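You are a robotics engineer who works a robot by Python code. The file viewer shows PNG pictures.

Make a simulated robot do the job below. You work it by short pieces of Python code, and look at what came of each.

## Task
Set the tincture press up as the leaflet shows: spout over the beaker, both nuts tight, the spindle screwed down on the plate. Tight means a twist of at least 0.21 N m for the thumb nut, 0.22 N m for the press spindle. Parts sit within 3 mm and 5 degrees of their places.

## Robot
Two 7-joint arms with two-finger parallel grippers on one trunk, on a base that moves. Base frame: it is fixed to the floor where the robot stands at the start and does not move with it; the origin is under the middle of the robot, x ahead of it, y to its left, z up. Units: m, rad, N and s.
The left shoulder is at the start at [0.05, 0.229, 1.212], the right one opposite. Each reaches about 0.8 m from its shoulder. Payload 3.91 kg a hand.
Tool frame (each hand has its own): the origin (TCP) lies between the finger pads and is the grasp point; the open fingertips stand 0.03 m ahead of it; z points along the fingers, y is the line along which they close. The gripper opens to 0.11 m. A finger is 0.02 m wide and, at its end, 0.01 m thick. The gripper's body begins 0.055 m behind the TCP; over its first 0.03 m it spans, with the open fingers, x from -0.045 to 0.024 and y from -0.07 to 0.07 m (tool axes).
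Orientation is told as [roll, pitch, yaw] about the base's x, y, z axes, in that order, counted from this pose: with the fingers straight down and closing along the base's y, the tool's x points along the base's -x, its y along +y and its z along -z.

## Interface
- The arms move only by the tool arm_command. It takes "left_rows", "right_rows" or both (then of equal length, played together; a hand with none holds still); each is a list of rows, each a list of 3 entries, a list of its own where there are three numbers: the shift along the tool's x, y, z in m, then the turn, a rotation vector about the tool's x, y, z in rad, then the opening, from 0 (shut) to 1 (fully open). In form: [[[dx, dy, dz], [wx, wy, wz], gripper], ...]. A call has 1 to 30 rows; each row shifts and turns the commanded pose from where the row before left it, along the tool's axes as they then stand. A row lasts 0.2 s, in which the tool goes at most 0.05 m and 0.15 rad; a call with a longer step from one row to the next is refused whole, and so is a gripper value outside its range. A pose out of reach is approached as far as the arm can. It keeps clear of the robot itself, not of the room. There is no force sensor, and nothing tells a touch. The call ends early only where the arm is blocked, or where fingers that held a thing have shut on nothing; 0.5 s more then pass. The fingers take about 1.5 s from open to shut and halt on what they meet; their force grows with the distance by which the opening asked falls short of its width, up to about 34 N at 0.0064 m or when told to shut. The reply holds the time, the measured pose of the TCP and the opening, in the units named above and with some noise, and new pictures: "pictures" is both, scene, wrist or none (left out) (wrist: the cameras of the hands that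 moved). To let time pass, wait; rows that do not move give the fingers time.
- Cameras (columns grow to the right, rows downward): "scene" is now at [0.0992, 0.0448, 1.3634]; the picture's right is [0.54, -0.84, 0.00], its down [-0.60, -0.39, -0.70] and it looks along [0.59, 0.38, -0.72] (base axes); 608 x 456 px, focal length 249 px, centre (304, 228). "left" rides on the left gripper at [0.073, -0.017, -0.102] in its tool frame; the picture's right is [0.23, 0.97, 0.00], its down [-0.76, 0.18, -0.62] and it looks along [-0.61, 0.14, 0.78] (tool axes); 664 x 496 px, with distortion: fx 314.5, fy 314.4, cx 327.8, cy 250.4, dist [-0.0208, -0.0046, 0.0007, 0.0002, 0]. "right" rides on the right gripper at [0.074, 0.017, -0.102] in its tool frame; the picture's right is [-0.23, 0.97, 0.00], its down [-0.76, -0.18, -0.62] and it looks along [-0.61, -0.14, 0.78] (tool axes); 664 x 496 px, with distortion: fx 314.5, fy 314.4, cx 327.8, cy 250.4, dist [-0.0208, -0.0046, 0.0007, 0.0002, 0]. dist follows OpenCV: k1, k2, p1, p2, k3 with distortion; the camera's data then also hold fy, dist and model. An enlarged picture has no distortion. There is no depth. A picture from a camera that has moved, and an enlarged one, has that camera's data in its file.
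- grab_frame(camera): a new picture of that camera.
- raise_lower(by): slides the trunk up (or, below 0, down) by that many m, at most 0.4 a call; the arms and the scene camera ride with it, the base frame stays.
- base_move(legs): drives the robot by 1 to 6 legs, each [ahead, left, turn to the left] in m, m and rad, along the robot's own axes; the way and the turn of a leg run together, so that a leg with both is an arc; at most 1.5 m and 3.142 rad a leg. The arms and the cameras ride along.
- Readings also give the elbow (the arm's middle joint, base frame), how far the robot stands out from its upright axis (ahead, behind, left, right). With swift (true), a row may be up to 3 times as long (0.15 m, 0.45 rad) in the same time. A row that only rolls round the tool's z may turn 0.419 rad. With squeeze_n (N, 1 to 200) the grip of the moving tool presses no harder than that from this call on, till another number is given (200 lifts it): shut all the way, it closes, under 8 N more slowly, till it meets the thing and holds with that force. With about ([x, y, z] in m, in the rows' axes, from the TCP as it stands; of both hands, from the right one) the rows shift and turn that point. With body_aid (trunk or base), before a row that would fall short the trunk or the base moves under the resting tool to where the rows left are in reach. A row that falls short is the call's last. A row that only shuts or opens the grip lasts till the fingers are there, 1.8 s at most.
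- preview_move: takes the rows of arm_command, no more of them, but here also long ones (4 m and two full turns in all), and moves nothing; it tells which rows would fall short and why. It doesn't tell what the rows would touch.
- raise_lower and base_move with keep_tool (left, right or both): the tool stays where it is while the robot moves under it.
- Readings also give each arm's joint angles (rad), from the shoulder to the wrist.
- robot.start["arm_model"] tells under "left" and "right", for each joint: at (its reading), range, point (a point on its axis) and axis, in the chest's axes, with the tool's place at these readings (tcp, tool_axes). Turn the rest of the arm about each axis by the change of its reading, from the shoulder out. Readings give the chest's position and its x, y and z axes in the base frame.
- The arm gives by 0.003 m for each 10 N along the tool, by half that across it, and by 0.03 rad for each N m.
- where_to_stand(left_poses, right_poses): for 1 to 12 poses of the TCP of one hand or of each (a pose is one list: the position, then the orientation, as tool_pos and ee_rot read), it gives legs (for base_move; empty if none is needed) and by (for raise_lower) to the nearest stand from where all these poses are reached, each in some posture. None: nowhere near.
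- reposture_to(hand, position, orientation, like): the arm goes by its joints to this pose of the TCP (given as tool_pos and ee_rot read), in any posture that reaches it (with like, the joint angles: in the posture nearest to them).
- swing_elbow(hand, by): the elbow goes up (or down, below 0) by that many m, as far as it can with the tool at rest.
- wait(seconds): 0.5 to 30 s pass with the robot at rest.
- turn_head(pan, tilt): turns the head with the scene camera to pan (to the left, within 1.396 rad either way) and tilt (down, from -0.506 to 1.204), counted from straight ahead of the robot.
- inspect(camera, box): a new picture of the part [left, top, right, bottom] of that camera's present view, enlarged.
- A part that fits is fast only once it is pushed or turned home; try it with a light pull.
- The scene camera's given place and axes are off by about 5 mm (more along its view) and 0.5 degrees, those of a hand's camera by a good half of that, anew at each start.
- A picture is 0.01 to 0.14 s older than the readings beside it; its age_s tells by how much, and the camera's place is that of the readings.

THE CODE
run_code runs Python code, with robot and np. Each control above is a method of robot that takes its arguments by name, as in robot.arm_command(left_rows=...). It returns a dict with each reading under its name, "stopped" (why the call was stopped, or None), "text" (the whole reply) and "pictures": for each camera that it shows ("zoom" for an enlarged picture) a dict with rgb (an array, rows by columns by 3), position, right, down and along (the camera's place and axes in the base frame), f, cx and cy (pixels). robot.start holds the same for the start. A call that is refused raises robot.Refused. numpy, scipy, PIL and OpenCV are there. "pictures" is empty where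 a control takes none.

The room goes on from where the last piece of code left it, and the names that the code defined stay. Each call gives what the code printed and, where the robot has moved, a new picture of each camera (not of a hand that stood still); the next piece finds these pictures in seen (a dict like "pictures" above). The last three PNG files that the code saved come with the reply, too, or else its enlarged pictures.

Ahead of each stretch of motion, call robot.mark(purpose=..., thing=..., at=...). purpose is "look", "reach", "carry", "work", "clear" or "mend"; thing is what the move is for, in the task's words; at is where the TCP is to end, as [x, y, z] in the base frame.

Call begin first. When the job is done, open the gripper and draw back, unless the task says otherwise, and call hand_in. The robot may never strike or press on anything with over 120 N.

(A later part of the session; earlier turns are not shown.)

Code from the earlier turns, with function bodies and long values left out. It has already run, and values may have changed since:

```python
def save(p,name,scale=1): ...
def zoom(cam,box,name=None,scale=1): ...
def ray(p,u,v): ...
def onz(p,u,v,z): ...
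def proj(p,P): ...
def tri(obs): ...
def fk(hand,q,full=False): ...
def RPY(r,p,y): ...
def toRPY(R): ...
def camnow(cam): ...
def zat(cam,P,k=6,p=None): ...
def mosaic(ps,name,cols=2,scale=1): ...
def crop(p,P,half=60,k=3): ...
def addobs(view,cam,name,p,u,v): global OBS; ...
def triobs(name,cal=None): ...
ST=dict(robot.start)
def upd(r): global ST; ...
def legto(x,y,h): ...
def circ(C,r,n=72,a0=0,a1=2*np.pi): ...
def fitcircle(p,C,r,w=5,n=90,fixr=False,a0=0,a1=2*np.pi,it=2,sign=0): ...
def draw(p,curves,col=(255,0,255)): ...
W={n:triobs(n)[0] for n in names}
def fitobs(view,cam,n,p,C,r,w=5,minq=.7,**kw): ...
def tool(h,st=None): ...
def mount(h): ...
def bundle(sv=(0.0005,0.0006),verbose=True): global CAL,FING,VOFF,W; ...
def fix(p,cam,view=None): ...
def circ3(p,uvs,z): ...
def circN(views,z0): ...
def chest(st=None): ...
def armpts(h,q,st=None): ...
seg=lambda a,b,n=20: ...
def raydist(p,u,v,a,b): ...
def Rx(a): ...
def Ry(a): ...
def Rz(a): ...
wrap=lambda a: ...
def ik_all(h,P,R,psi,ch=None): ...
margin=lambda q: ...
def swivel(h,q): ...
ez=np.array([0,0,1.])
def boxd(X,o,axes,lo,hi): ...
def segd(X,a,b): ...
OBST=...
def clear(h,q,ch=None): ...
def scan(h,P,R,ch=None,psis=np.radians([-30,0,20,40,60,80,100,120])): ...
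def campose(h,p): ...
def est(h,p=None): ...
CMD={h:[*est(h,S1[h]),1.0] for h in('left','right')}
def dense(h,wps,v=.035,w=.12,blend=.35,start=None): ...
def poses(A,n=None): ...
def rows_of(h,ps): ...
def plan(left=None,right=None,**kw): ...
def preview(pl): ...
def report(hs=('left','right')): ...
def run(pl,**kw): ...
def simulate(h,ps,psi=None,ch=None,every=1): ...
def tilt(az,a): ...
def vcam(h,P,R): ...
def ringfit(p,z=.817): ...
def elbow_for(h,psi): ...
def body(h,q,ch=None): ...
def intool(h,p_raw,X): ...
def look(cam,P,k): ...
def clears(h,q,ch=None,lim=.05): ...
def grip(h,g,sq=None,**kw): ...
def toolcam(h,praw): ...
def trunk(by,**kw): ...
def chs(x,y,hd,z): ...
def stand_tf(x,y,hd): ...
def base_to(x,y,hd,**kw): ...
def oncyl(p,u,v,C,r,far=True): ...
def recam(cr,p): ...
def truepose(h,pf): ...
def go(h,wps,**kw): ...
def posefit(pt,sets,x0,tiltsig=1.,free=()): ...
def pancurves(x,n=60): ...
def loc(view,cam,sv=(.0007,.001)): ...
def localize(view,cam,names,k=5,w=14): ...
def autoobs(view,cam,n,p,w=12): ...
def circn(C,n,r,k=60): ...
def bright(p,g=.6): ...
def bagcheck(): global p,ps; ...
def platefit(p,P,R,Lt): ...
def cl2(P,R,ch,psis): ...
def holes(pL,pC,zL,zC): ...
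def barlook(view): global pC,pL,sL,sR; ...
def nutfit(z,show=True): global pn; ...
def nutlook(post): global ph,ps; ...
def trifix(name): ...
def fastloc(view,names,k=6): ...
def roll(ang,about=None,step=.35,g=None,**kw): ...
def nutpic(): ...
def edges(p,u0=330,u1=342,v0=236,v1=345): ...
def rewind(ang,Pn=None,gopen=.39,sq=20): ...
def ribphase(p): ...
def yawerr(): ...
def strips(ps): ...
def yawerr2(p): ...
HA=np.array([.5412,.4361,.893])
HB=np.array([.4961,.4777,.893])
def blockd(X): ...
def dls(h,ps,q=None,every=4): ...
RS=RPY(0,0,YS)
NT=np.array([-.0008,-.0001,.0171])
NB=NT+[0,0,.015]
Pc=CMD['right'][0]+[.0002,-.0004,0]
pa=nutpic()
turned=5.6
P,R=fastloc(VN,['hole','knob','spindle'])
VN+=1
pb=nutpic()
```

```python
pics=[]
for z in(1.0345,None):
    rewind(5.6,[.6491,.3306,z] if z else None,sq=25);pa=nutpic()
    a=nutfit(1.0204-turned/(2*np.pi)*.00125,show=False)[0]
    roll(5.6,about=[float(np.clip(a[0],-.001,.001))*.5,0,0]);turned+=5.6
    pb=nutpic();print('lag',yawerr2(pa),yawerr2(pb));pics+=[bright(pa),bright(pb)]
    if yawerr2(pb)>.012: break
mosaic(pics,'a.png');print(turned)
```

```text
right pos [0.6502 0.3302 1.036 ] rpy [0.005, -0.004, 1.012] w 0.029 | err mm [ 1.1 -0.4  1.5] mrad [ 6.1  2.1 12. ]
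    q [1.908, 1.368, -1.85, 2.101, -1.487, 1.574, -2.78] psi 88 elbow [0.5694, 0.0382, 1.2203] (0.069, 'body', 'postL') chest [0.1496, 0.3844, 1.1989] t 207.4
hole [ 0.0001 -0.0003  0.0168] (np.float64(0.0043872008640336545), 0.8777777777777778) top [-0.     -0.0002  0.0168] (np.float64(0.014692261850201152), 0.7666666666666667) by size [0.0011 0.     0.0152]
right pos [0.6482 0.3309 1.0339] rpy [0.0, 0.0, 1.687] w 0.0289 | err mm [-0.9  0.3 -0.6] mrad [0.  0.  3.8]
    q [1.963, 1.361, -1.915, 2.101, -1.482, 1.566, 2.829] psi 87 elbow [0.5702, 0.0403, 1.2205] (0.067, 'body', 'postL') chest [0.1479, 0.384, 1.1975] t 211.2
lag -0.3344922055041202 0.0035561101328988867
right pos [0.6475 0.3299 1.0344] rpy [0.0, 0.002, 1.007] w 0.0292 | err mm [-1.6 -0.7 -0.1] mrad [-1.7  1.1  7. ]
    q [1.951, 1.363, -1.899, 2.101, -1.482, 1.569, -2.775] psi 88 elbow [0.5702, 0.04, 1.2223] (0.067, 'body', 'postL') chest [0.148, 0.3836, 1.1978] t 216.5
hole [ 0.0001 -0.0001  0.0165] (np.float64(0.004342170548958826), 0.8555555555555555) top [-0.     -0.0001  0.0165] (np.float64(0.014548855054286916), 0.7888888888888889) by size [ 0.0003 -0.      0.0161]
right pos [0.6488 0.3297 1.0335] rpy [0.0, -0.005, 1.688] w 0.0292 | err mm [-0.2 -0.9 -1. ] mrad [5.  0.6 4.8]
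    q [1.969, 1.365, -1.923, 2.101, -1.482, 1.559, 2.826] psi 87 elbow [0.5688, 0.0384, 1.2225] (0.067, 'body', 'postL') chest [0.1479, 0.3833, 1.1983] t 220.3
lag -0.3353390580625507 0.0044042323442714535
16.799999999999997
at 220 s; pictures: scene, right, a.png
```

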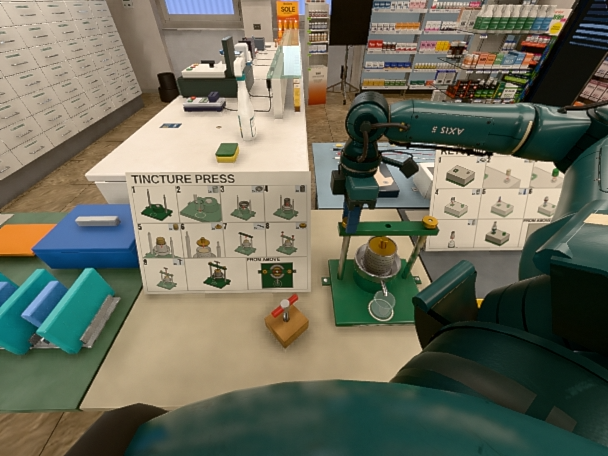

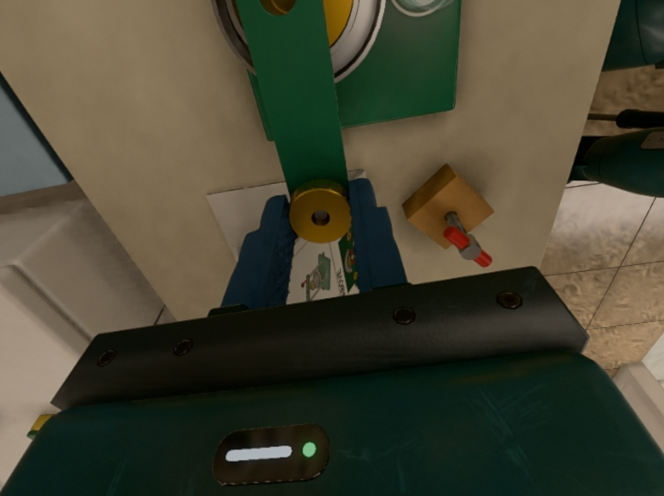

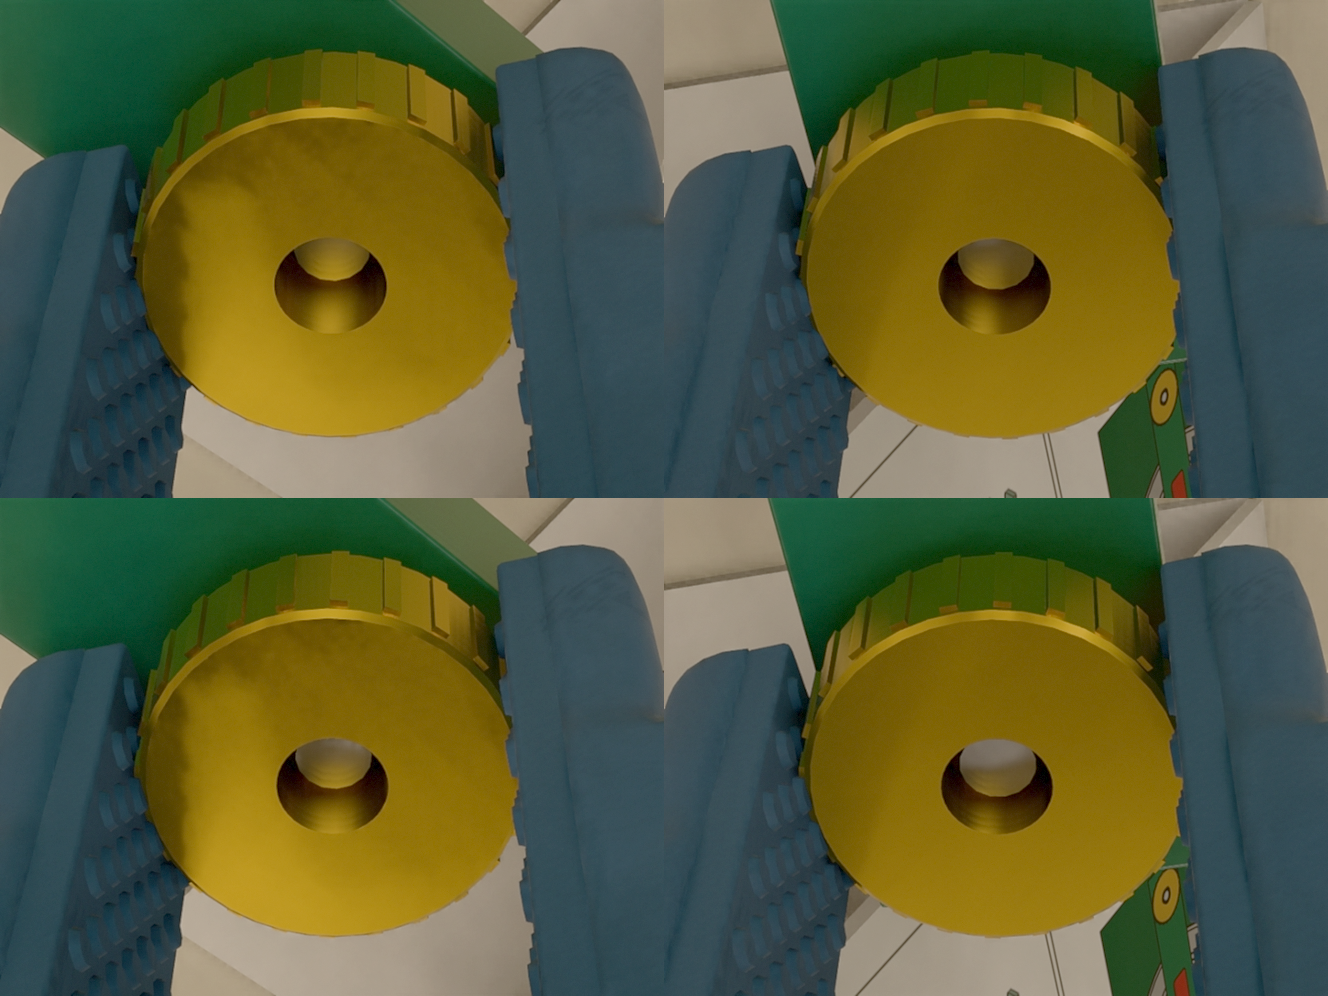

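```python
rewind(3.4,[.6491,.3306,1.0337],sq=200);pa=nutpic();print('lag0',yawerr2(pa));pics=[bright(pa)]
roll(2.0);turned+=2.0;pb=nutpic();lag=yawerr2(pb);print(turned,'lag',lag);pics.append(bright(pb))
for i in range(5):
    if lag>.0165: break
    roll(.15);turned+=.15;pb=nutpic();lag=yawerr2(pb);print(turned,'lag',lag);pics.append(bright(pb))
mosaic(pics,'a.png',cols=3,scale=.8)
```

```text
right pos [0.6486 0.3301 1.0333] rpy [-0.001, 0.0, -1.187] w 0.0283 | err mm [-0.5 -0.5 -0.4] mrad [-0.4  0.9 13. ]
    q [1.932, 1.363, -1.88, 2.101, -1.484, 1.573, -0.578] psi 88 elbow [0.5706, 0.0383, 1.219] (0.066, 'body', 'postL') chest [0.1475, 0.3834, 1.1971] t 224.1
lag0 0.011657656156284857
right pos [0.6485 0.3292 1.0332] rpy [0.0, 0.001, 3.087] w 0.0279 | err mm [-0.6 -1.4 -0.5] mrad [-0.1 -1.   3.8]
    q [1.972, 1.363, -1.927, 2.101, -1.482, 1.562, 1.424] psi 87 elbow [0.5683, 0.0423, 1.2218] (0.066, 'body', 'postL') chest [0.1477, 0.3834, 1.1974] t 225.9
18.799999999999997 lag 0.004311590466627559
right pos [0.6484 0.3291 1.0331] rpy [0.0, -0.001, 2.947] w 0.0279 | err mm [-0.7 -1.5 -0.6] mrad [ 0.2  1.  13.8]
    q [1.967, 1.365, -1.918, 2.105, -1.484, 1.564, 1.569] psi 87 elbow [0.5694, 0.04, 1.2241] (0.065, 'body', 'postL') chest [0.1505, 0.3839, 1.1966] t 227.0
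18.949999999999996 lag 0.012803732130258498
right pos [0.6484 0.329  1.0331] rpy [0.001, -0.002, 2.796] w 0.0279 | err mm [-0.7 -1.6 -0.6] mrad [-0.2  2.2 12.8]
    q [1.958, 1.365, -1.911, 2.101, -1.484, 1.566, 1.717] psi 87 elbow [0.5692, 0.0399, 1.2198] (0.065, 'body', 'postL') chest [0.15, 0.3839, 1.1966] t 228.0
19.099999999999994 lag 0.0137925013229609
right pos [0.6481 0.3291 1.0332] rpy [0.0, -0.001, 2.652] w 0.0285 | err mm [-1.  -1.5 -0.5] mrad [ 0.5  0.9 18.8]
    q [1.951, 1.365, -1.902, 2.105, -1.485, 1.569, 1.864] psi 87 elbow [0.5692, 0.0399, 1.2198] (0.065, 'body', 'postL') chest [0.1503, 0.3839, 1.1966] t 228.6
19.249999999999993 lag 0.018274139864053962
at 229 s; pictures: scene, right, a.png
```

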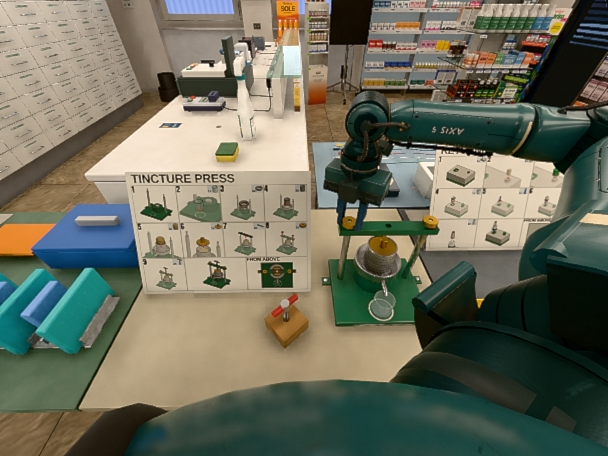

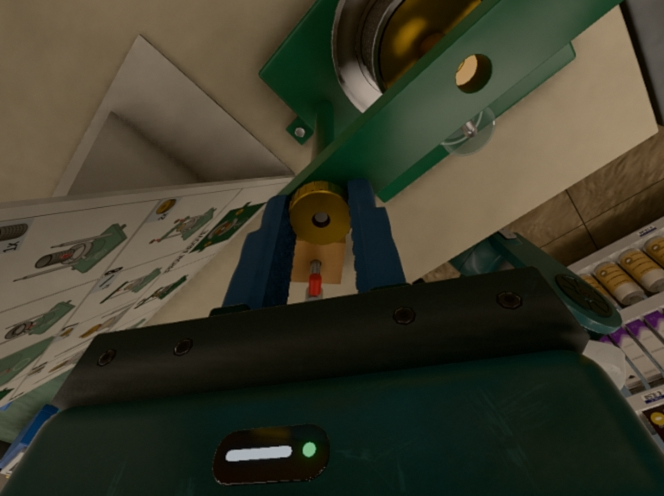

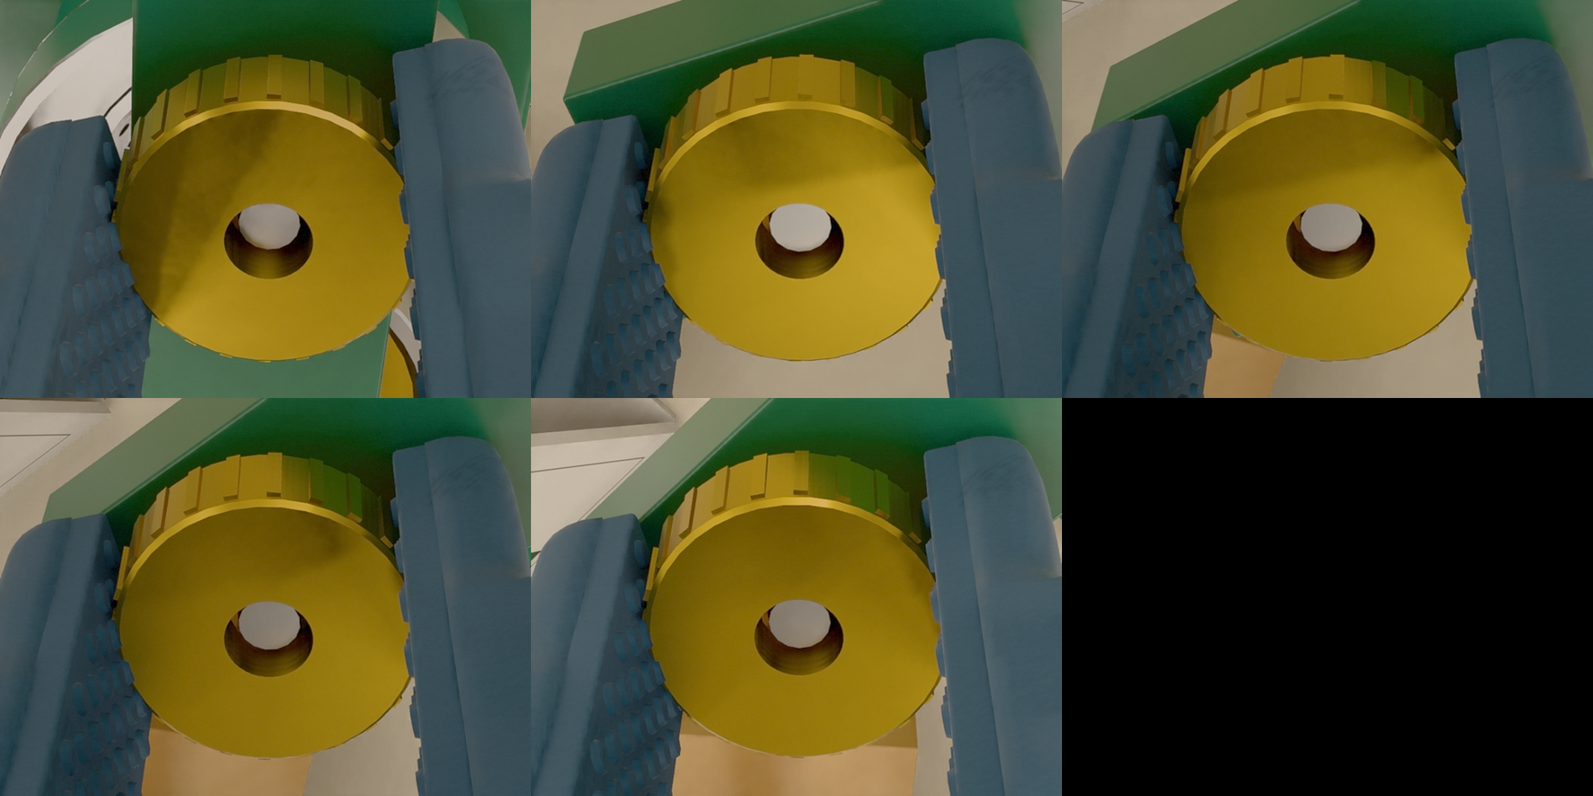

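```python
pa=pb;roll(.15);turned+=.15;pb=nutpic();lag=yawerr2(pb);print(turned,'lag',lag)
mosaic([bright(pa),bright(pb)],'a.png',scale=1.2)
```

```text
right pos [0.6481 0.3291 1.0334] rpy [0.002, 0.0, 2.507] w 0.0285 | err mm [-1.  -1.5 -0.3] mrad [-1.6  1.2 23.8]
    q [1.944, 1.365, -1.894, 2.103, -1.485, 1.571, 2.009] psi 88 elbow [0.5704, 0.0399, 1.2215] (0.065, 'body', 'postL') chest [0.1501, 0.3838, 1.1966] t 229.1
19.39999999999999 lag 0.02347825223482062
at 229 s; pictures: scene, right, a.png
```

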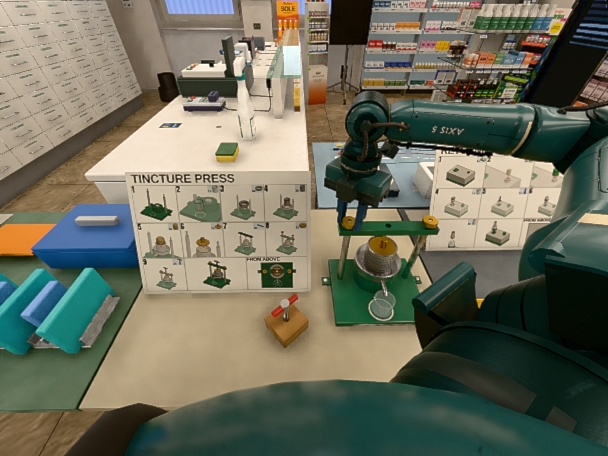

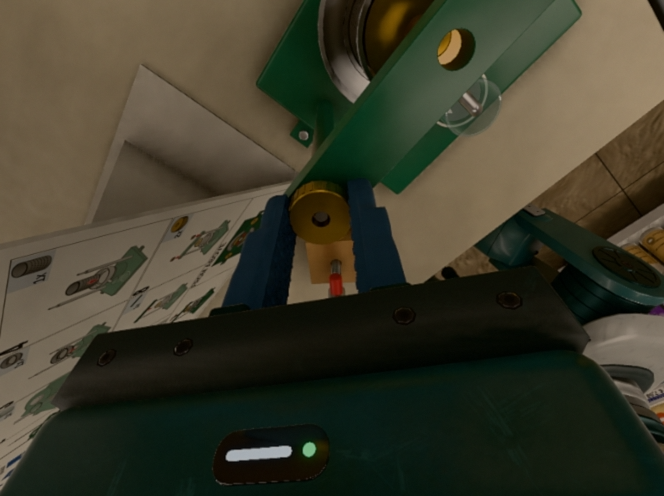

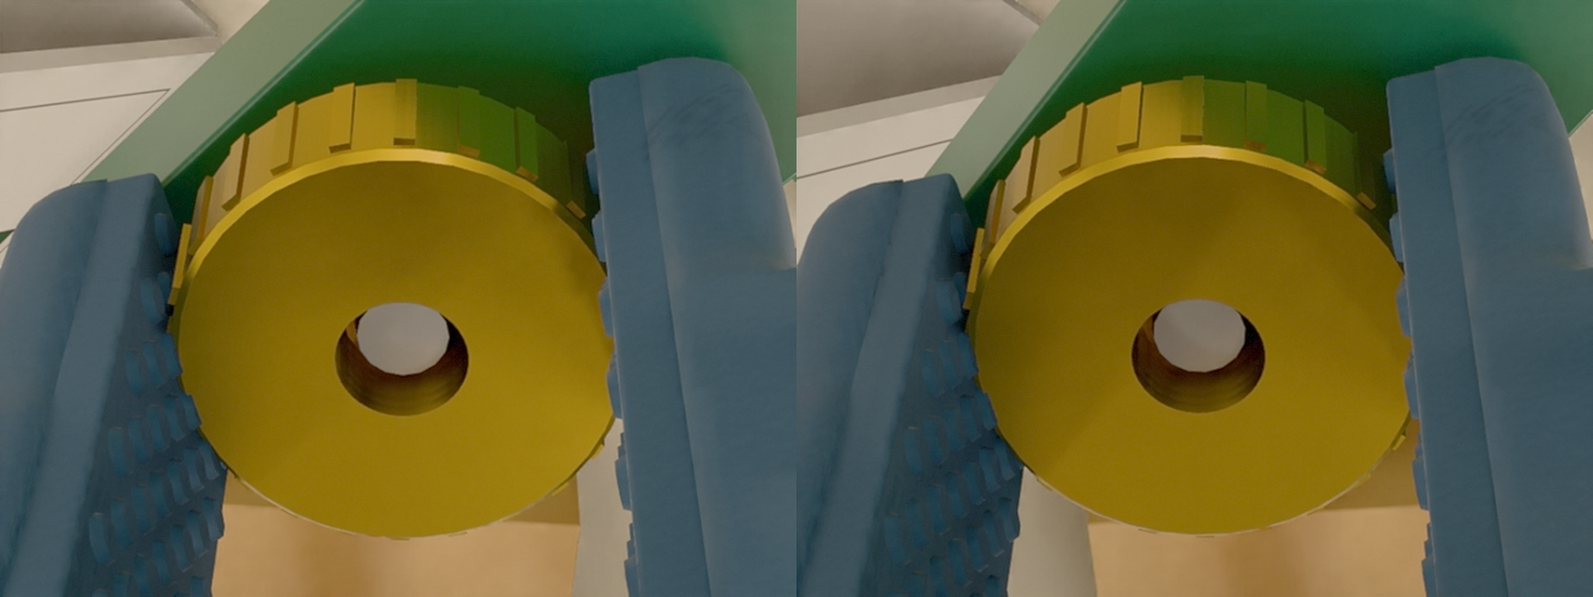

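```python
ph=look('right',W['hole'],5);ps=look('scene',W['hole'],6)
fh=fitcircle(ph,W['hole'],.0068,14,it=4);fs=fitcircle(ps,W['hole'],.0068,7,it=4);print(fh,fs)
P,R=truepose('right',ph);a=nutfit(1.0167,show=False)[0];print('nut top by hand cam',P+R@a,W['postL'])
mosaic([draw(bright(ph),[circ(fh[0],fh[1],24)]),draw(crop(ps,W['hole'],83,3),[circ(fs[0],fs[1],24)])],'a.png',scale=1.2)
Pc,Rc_,_=CMD['right'];y0=toRPY(Rc_)[2]-2*np.pi;YG=np.radians(-42.7);print(y0)
wpS=[(Pc+[0,0,.035],Rc_,.42,.02),([.60,.375,1.07],RPY(0,0,y0+1.1),.44),([.53,.448,1.02],RPY(0,0,y0+2.3),.44),([.5182,.4574,.950],RPY(0,0,YG),.44)]
pl=plan(right=wpS,w=.145,start=[Pc,Rc_,.42]);qh=dls('right',pl['right'],every=2)
qg=dls('right',plan(right=[([.5182,.4574,.903],None,None)],start=list(pl['right'][-1]))['right'],q=qh)
```

```text
(array([0.6539, 0.2458, 1.0017]), np.float64(0.006623123140821115), 0.5222222222222223) (array([0.6542, 0.2464, 1.0017]), np.float64(0.006763720520534293), 1.0)
hole [-0.0013 -0.0003  0.0173] (np.float64(0.0043792775365571876), 0.8111111111111111) top [-0.0013 -0.0003  0.0173] (np.float64(0.014590082668560543), 0.8555555555555555) by size [-0.0008 -0.0001  0.0166]
nut top by hand cam [0.648  0.3321 1.0167] [0.6488 0.3298 1.0137]
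-3.7999999999999994
0 [0.649 0.331 1.035] [ 1.95  1.36 -1.89  2.1  -1.48  1.58  2.04] 0.41 psi 88 (0.069, 'body', 'postL')
2 [0.648 0.332 1.061] [ 2.    1.35 -1.85  2.1  -1.43  1.64  2.02] 0.36 psi 90 (0.094, 'body', 'postL')
4 [0.638 0.341 1.069] [ 2.01  1.33 -1.84  2.12 -1.4   1.65  1.83] 0.35 psi 90 (0.103, 'body', 'postL')
6 [0.625 0.352 1.069] [ 2.    1.29 -1.83  2.15 -1.39  1.64  1.61] 0.37 psi 89 (0.103, 'body', 'postL')
8 [0.612 0.364 1.07 ] [ 1.99  1.26 -1.82  2.17 -1.38  1.63  1.38] 0.34 psi 88 (0.103, 'body', 'postL')
10 [0.599 0.377 1.068] [ 1.98  1.21 -1.8   2.2  -1.37  1.61  1.16] 0.32 psi 87 (0.102, 'body', 'postL')
12 [0.582 0.393 1.057] [ 1.94  1.15 -1.8   2.23 -1.39  1.57  0.96] 0.29 psi 85 (0.097, 'body', 'postL')
14 [0.566 0.411 1.045] [ 1.91  1.08 -1.8   2.25 -1.41  1.53  0.76] 0.27 psi 84 (0.096, 'body', 'postL')
16 [0.549 0.428 1.033] [ 1.87  1.01 -1.8   2.26 -1.43  1.49  0.56] 0.25 psi 82 (0.102, 'body', 'postL')
18 [0.533 0.445 1.02 ] [ 1.83  0.93 -1.81  2.26 -1.47  1.45  0.35] 0.25 psi 81 (0.108, 'body', 'bar')
20 [0.526 0.451 0.997] [ 1.77  0.89 -1.83  2.26 -1.54  1.41  0.11] 0.25 psi 81 (0.105, 'body', 'bar')
22 [0.522 0.455 0.97 ] [ 1.72  0.86 -1.87  2.26 -1.61  1.37 -0.15] 0.26 psi 80 (0.109, 'body', 'bar')
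24 [0.518 0.457 0.951] [ 1.68  0.84 -1.9   2.25 -1.67  1.33 -0.33] 0.27 psi 80 (0.097, 'body', 'spindle')
25 [0.518 0.457 0.95 ] [ 1.68  0.84 -1.9   2.24 -1.67  1.33 -0.34] 0.27 psi 80 (0.096, 'body', 'spindle')
0 [0.518 0.457 0.948] [ 1.68  0.84 -1.91  2.24 -1.68  1.33 -0.34] 0.27 psi 79 (0.094, 'body', 'spindle')
4 [0.518 0.457 0.903] [ 1.58  0.81 -1.97  2.2  -1.8   1.25 -0.33] 0.31 psi 78 (0.049, 'body', 'spindle')
at 229 s; pictures: a.png
```

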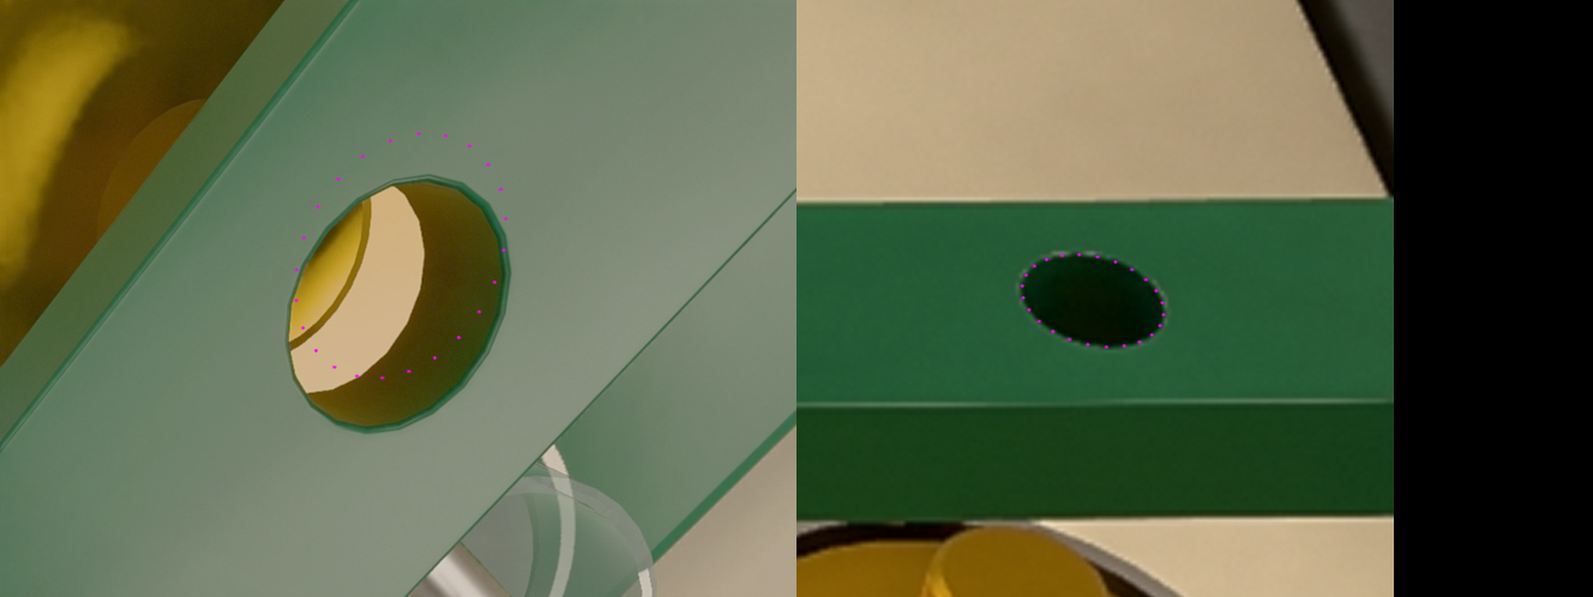

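```python
off=P+R@a-W['postL'];off[2]=0
fh=fitcircle(ph,W['hole']+off,.0068,16,it=4);print(fh[0]-off,fh[1:])
robot.mark(purpose='clear',thing='thumb nut',at=[float(v) for v in Pc+[0,0,.035]])
grip('right',.42)
robot.mark(purpose='reach',thing='press spindle',at=[.5182,.4566,.903])
go('right',wpS,w=.145)
P,R=localize(VN,'right',['spindle']);VN+=1
ph=look('right',W['spindle']-[0,0,.02],3);ph=fix(ph['raw'],'right',VN-1)
save(draw(bright(ph),[circ(W['spindle'],.009,24),seg(HA,HB,20),seg(W['spindle'],W['spindle']-[0,0,.068],18),circ(W['spindle']-[0,0,.068],.007,20)]),'a.png',1.5)
```

```text
[0.6525 0.2452 1.0017] (np.float64(0.0070689660145990645), 0.9111111111111111)
right pos [0.6489 0.3299 1.0324] rpy [-0.001, 0.0, 2.492] w 0.0465 | err mm [-0.2 -0.7 -1.3] mrad [ 0.8 -0.6  8.8]
    q [1.943, 1.367, -1.894, 2.105, -1.487, 1.567, 2.025] psi 88 elbow [0.5729, 0.0362, 1.2219] (0.065, 'body', 'postL') chest [0.1485, 0.3833, 1.1972] t 230.3
(26, 'every row is in reach')
right pos [0.5171 0.456  0.9488] rpy [0.006, -0.002, -0.735] w 0.0494 | err mm [-1.1 -1.4 -1.2] mrad [ 3.1 -5.5 10.3]
    q [1.716, 0.831, -1.951, 2.248, -1.672, 1.297, -0.347] psi 78 elbow [0.6359, 0.1925, 1.2191] (0.095, 'body', 'spindle') chest [0.1485, 0.3832, 1.1972] t 236.0
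44 right spindle [-1.  -0.3] 9.0 0.94 True
voff [ 0.9   0.25  0.06 -0.08  0.2   0.04] res [0.2]
true [0.5176 0.4576 0.9499] [ 0.0033 -0.0022 -0.7329] minus cmd mm [-0.6  0.2 -0.1]
at 236 s; pictures: scene, right, a.png
```

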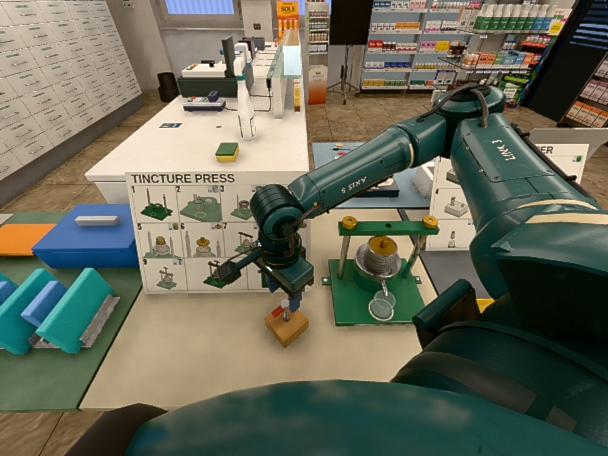

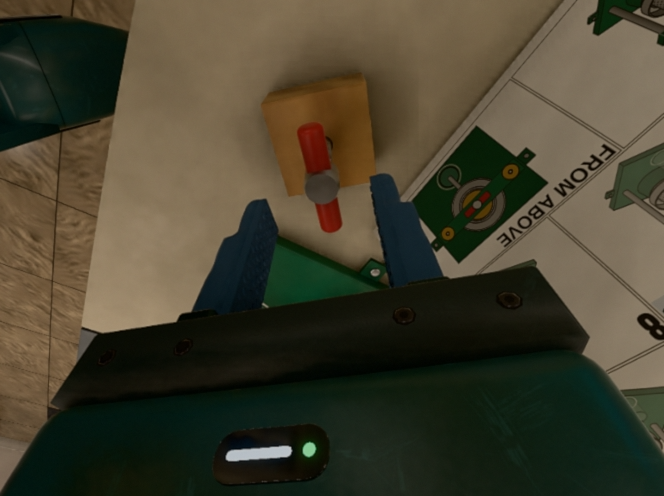

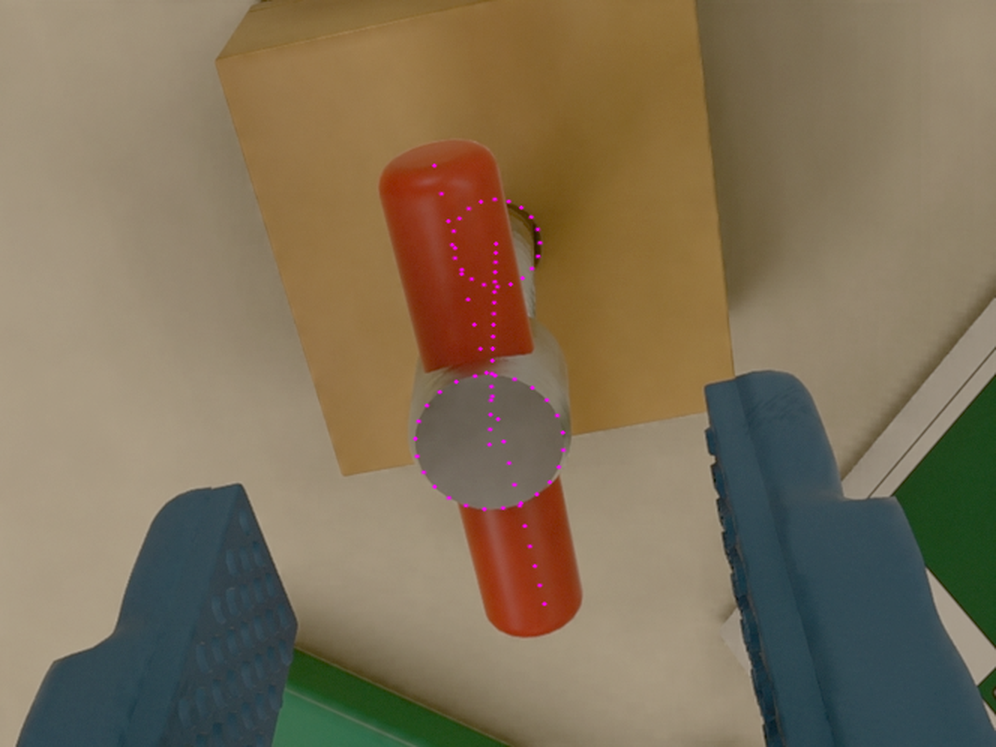

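```python
YG=-.791;RG_=RPY(0,0,YG)
go('right',[([.5185,.4570,.9035],RG_,.36,.018)])
P,R=localize(VN,'right',['spindle']);VN+=1
d=R.T@(W['spindle']-P);print('hub top in tool',d)
if abs(d[0])<.002 and abs(d[1])<.002:
    grip('right',0,30)
def hubfit(z=None,name='a.png'):
    p=fix(zoom('right',[250,170,390,275]),'right');P,R=truepose('right',p);z=P[2] if z is None else z;best=None
    for dx in(0,.001,-.001,.002,-.002,.003,-.003):
        C0=P+R@np.array([dx,0,P[2]-z]);C0[2]=z
        try: f=fitcircle(p,C0,.009,12,it=3)
        except Exception: continue
        if best is None or f[2]>best[2]: best=f
    o=p['position'];Cc=o+(best[0]-o)*.009/best[1];print('hub',R.T@(best[0]-P),best[1:],'by size',R.T@(Cc-P),'up',R.T@ez)
    if name: save(draw(bright(p),[circ(best[0],best[1],36)]),name)
    return R.T@(best[0]-P),R.T@(Cc-P),R.T@ez
HT0=hubfit(.9031)
```

```text
(6, 'every row is in reach')
right pos [0.517  0.4559 0.9036] rpy [0.003, -0.003, -0.778] w 0.0415 | err mm [-1.5 -1.1  0.1] mrad [ 0.  -4.2 13. ]
    q [1.609, 0.808, -2.002, 2.203, -1.801, 1.232, -0.286] psi 77 elbow [0.639, 0.199, 1.1985] (0.05, 'body', 'spindle') chest [0.1485, 0.3834, 1.1972] t 237.4
45 right spindle [-1.4  1. ] 9.0 0.89 True
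voff [ 0.6   1.26  0.04 -0.17  0.13  0.  ] res [0.2]
true [0.5175 0.4562 0.904 ] [ 0.004  -0.003  -0.7784] minus cmd mm [-1.  -0.8  0.5]
hub top in tool [-0.0002  0.0007  0.001 ]
right pos [0.517  0.4557 0.9036] rpy [0.003, -0.003, -0.778] w 0.0188 | err mm [-1.5 -1.3  0.1] mrad [ 0.  -4.2 13. ]
    q [1.609, 0.808, -2.002, 2.203, -1.801, 1.232, -0.286] psi 77 elbow [0.6371, 0.1988, 1.1951] (0.05, 'body', 'spindle') chest [0.1485, 0.3833, 1.1972] t 238.6
hub [0.0008 0.     0.0001] (np.float64(0.008940492375807662), 0.9111111111111111) by size [ 0.0003 -0.0001  0.0008] up [-0.0024  0.0037 -1.    ]
at 239 s; pictures: scene, right, a.png
```

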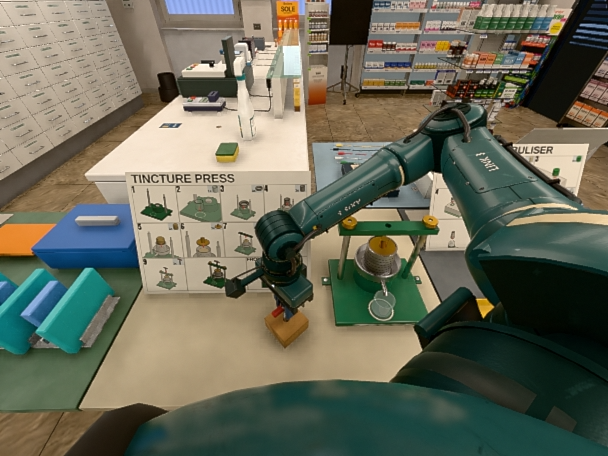

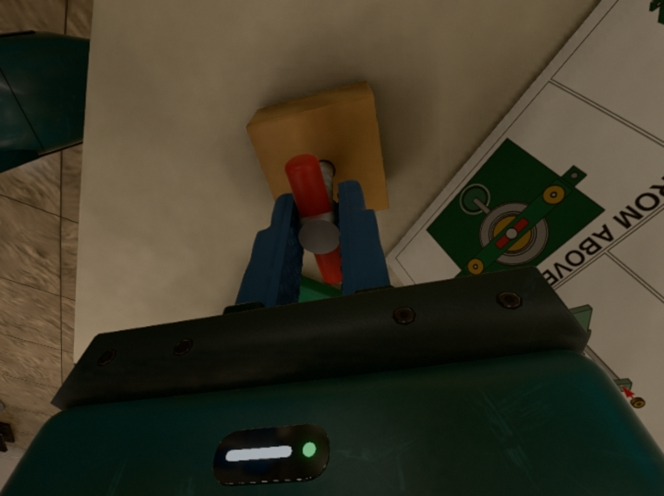

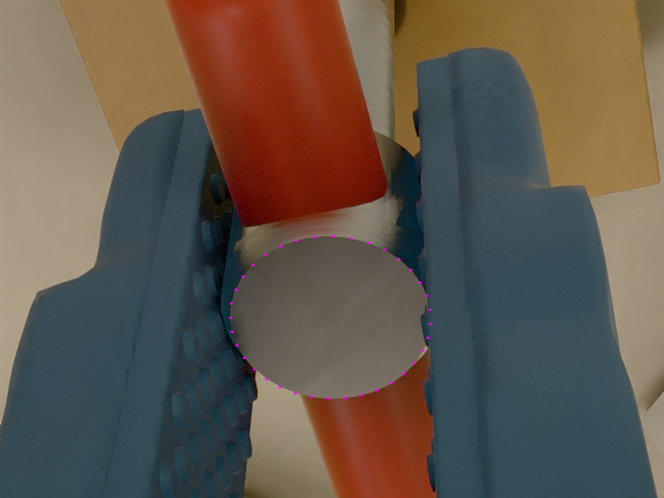

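```python
robot.mark(purpose='carry',thing='press spindle',at=[.6543,.2458,1.07])
Pc=CMD['right'][0]
go('right',[(Pc+[0,0,.035],RG_,0,.012),(Pc+[0,0,.075],RG_,0,.025)])
ph=fix(zoom('right',[250,125,400,262]),'right');P,R=truepose('right',ph)
ps=look('scene',P-[0,0,.07],6);cv=[seg(P,P+R@[0,0,.1],11)]
SP1=(ps,P,R,ph)
mosaic([draw(bright(ph),cv),draw(ps,cv)],'a.png',scale=1.3)
```

```text
(8, 'every row is in reach')
right pos [0.5192 0.4544 0.9798] rpy [0.003, -0.003, -0.778] w 0.0188 | err mm [ 0.7 -2.6  1.3] mrad [ 0.  -4.2 13. ]
    q [1.765, 0.855, -1.899, 2.264, -1.592, 1.351, -0.325] psi 79 elbow [0.6314, 0.1869, 1.2349] (0.116, 'body', 'bar') chest [0.1489, 0.3827, 1.1989] t 240.6
at 241 s; pictures: scene, right, a.png
```

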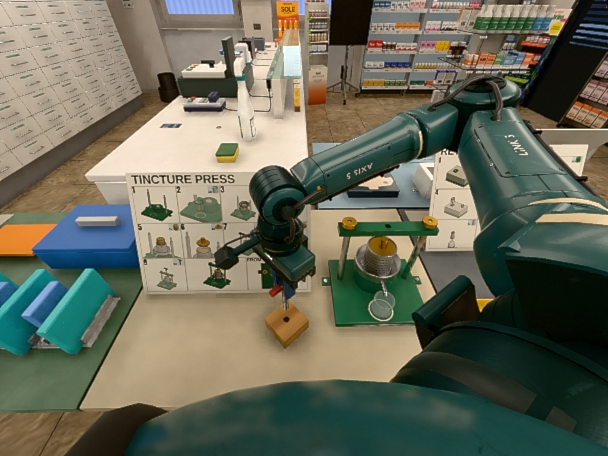

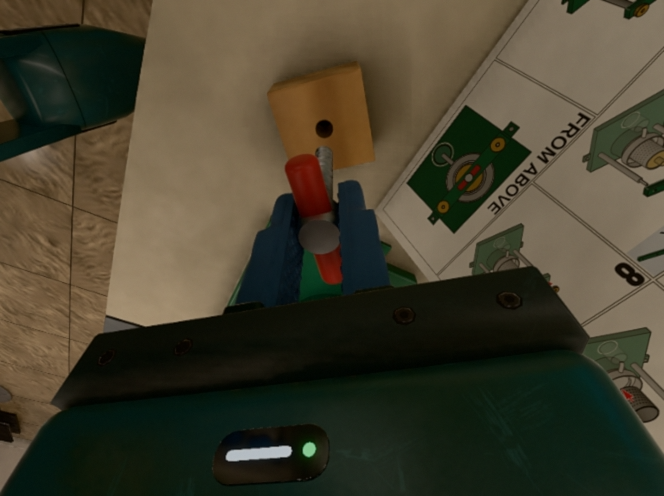

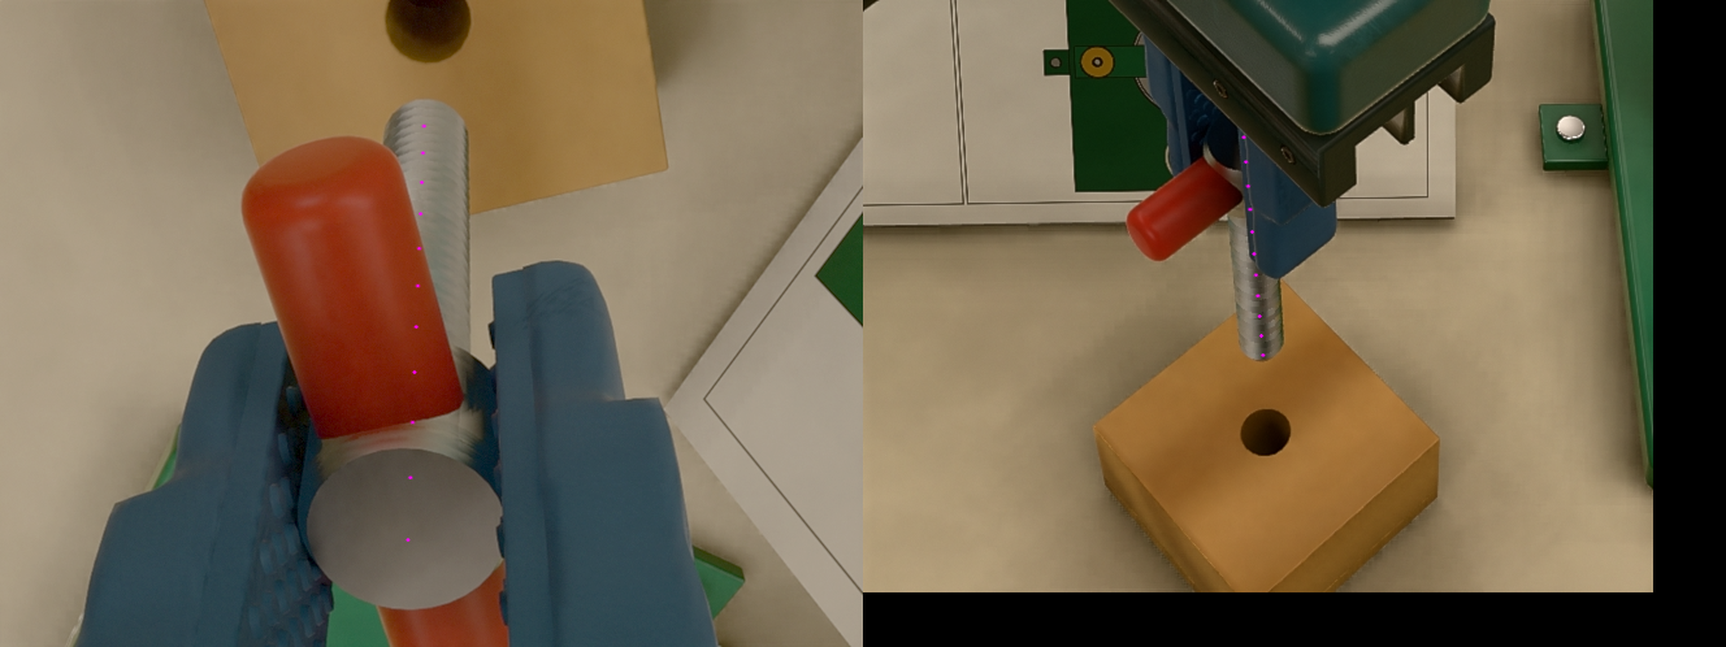

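```python
o1,d1=ray(ph,427/1.3,137/1.3);o2,d2=ray(ps,(1261-863.2)/1.3,343/1.3)
t=np.linalg.lstsq(np.c_[d1,-d2],o2-o1,rcond=None)[0];print(R.T@(o1+t[0]*d1-P),R.T@(o2+t[1]*d2-P))
TIP=np.array([.0005,.0003,.0955])
def tcirc(P,R,C,r,n=24): return np.array([P+R@(C+r*np.array([np.cos(a),np.sin(a),0])) for a in np.linspace(0,2*np.pi,n,endpoint=False)])
pz=fix(zoom('right',[270,120,381,203]),'right');P2,R2=truepose('right',pz)
mosaic([draw(bright(pz),[tcirc(P2,R2,TIP,.006)]),draw(crop(ps,P+R@TIP,83,3),[tcirc(P,R,TIP,.006)])],'a.png',scale=1.2)
YS=.72;RS=RPY(0,0,YS);HOLE=np.array([.6540,.2460,1.0017]);PHv=HOLE+[0,0,.007]-RS@TIP+[.0002,.0007,.0005]
Pc=CMD['right'][0]
wp=[(Pc+[.02,-.03,.075],RPY(0,0,-.55),0),([.60,.315,1.125],RPY(0,0,.2),0),(PHv+[0,0,.022],RS,0),(PHv,RS,0,.012)]
pl=plan(right=wp);q=dls('right',pl['right'],every=1)
for P_,R_,g in pl['right']:
    X=seg(P_,P_+R_@TIP,10);print(min((round(float(f(X).min()-.006),3),n) for n,f in OBST.items() if n!='spindle'),end=' ')
```

```text
[0.0004 0.0006 0.0946] [-0.      0.0006  0.0944]
0 [0.519 0.456 0.981] [ 1.77  0.85 -1.89  2.26 -1.58  1.35 -0.33] 0.26 psi 79 (0.117, 'body', 'bar')
1 [0.523 0.45  0.997] [ 1.8   0.88 -1.87  2.27 -1.53  1.38 -0.41] 0.25 psi 79 (0.116, 'body', 'bar')
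2 [0.531 0.438 1.025] [ 1.87  0.94 -1.84  2.28 -1.45  1.44 -0.55] 0.24 psi 81 (0.121, 'body', 'bar')
3 [0.54  0.424 1.05 ] [ 1.92  1.01 -1.8   2.28 -1.39  1.5  -0.71] 0.23 psi 82 (0.127, 'body', 'postL')
4 [0.549 0.408 1.066] [ 1.95  1.08 -1.78  2.28 -1.35  1.55 -0.89] 0.23 psi 84 (0.126, 'body', 'postL')
5 [0.559 0.39  1.077] [ 1.98  1.15 -1.76  2.29 -1.33  1.6  -1.07] 0.23 psi 86 (0.126, 'body', 'postL')
6 [0.569 0.372 1.088] [ 2.    1.22 -1.74  2.28 -1.3   1.65 -1.25] 0.23 psi 88 (0.13, 'body', 'postL')
7 [0.578 0.355 1.1  ] [ 2.03  1.28 -1.72  2.27 -1.29  1.71 -1.43] 0.25 psi 91 (0.136, 'body', 'postL')
8 [0.588 0.337 1.111] [ 2.05  1.34 -1.7   2.25 -1.27  1.76 -1.61] 0.25 psi 93 (0.146, 'body', 'postL')
9 [0.598 0.32  1.121] [ 2.07  1.39 -1.68  2.22 -1.27  1.81 -1.8 ] 0.2 psi 96 (0.154, 'body', 'postL')
10 [0.609 0.303 1.125] [ 2.07  1.43 -1.67  2.19 -1.28  1.85 -1.98] 0.16 psi 98 (0.158, 'body', 'postL')
11 [0.622 0.288 1.126] [ 2.08  1.48 -1.67  2.16 -1.3   1.87 -2.17] 0.13 psi 99 (0.159, 'body', 'postL')
12 [0.634 0.272 1.126] [ 2.08  1.51 -1.67  2.13 -1.32  1.9  -2.37] 0.11 psi 101 (0.159, 'body', 'postL')
13 [0.646 0.258 1.126] [ 2.08  1.54 -1.67  2.09 -1.35  1.91 -2.55] 0.09 psi 102 (0.16, 'body', 'postL')
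14 [0.653 0.249 1.121] [ 2.07  1.57 -1.68  2.07 -1.37  1.91 -2.66] 0.1 psi 102 (0.157, 'body', 'postL')
15 [0.655 0.247 1.112] [ 2.05  1.58 -1.69  2.08 -1.39  1.89 -2.69] 0.12 psi 102 (0.148, 'body', 'postL')
16 [0.655 0.247 1.106] [ 2.04  1.59 -1.7   2.08 -1.4   1.87 -2.69] 0.13 psi 101 (0.142, 'body', 'postL')
17 [0.655 0.247 1.105] [ 2.04  1.59 -1.7   2.09 -1.4   1.87 -2.69] 0.14 psi 101 (0.141, 'body', 'postL')
(0.115, 'leaflet') (0.12, 'leaflet') (0.127, 'leaflet') (0.114, 'bar') (0.096, 'bar') (0.079, 'bar') (0.063, 'bar') (0.049, 'bar') (0.042, 'bar') (0.038, 'bar') (0.032, 'bar') (0.026, 'bar') (0.023, 'bar') (0.023, 'bar') (0.018, 'bar') (0.009, 'bar') (0.002, 'bar') (0.001, 'bar')
at 241 s; pictures: a.png
```

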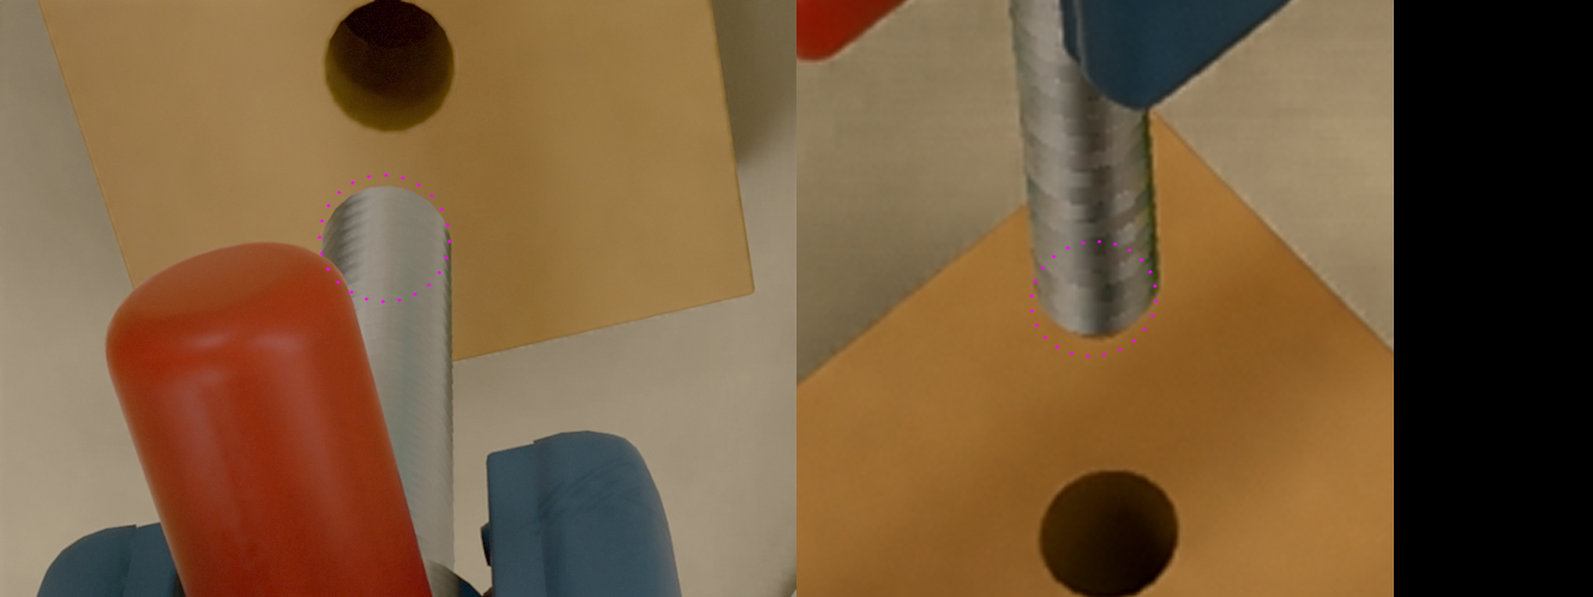

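```python
TIP=np.array([.0003,.0005,.0945]);TE=np.array([.0003,.0005,.0925])
YS=.78;RS=RPY(0,0,YS);PHv=HOLE+[0,0,.005]-RS@TIP+[.0002,.0007,.0005]
wp=[(Pc+[.02,-.03,.075],RPY(0,0,-.55),0),([.60,.315,1.122],RPY(0,0,.22),0),(PHv+[0,0,.022],RS,0),(PHv,RS,0,.012)]
go('right',wp)
def spinlook():
    global ph,ps
    ph=fix(zoom('right',[270,105,381,188]),'right');P,R=truepose('right',ph);ps=crop(look('scene',HOLE,6),HOLE+[0,0,.005],83,3)
    cv=[tcirc(P,R,TE,.006,16)]
    mosaic([draw(draw(bright(ph),cv),[circ(HOLE,.0069,16)],(0,255,255)),draw(draw(ps,cv),[circ(HOLE,.0069,16)],(0,255,255))],'a.png',scale=1.4);print('tip - hole mm',np.round((P+R@TIP-HOLE)*1e3,1),toRPY(R))
spinlook()
```

```text
(19, 'every row is in reach')
right pos [0.6559 0.2457 1.1014] rpy [-0.003, -0.002, 0.789] w 0.0188 | err mm [ 1.1 -0.9 -0.3] mrad [-0.7 -3.5  9. ]
    q [1.932, 1.597, -1.602, 2.089, -1.414, 1.862, -2.768] psi 101 elbow [0.5233, -0.0078, 1.2033] (0.137, 'body', 'postL') chest [0.1489, 0.3827, 1.1989] t 244.6
tip - hole mm [ 0.9 -0.3  6.8] [-0.0036 -0.0021  0.7889]
at 245 s; pictures: scene, right, a.png
```

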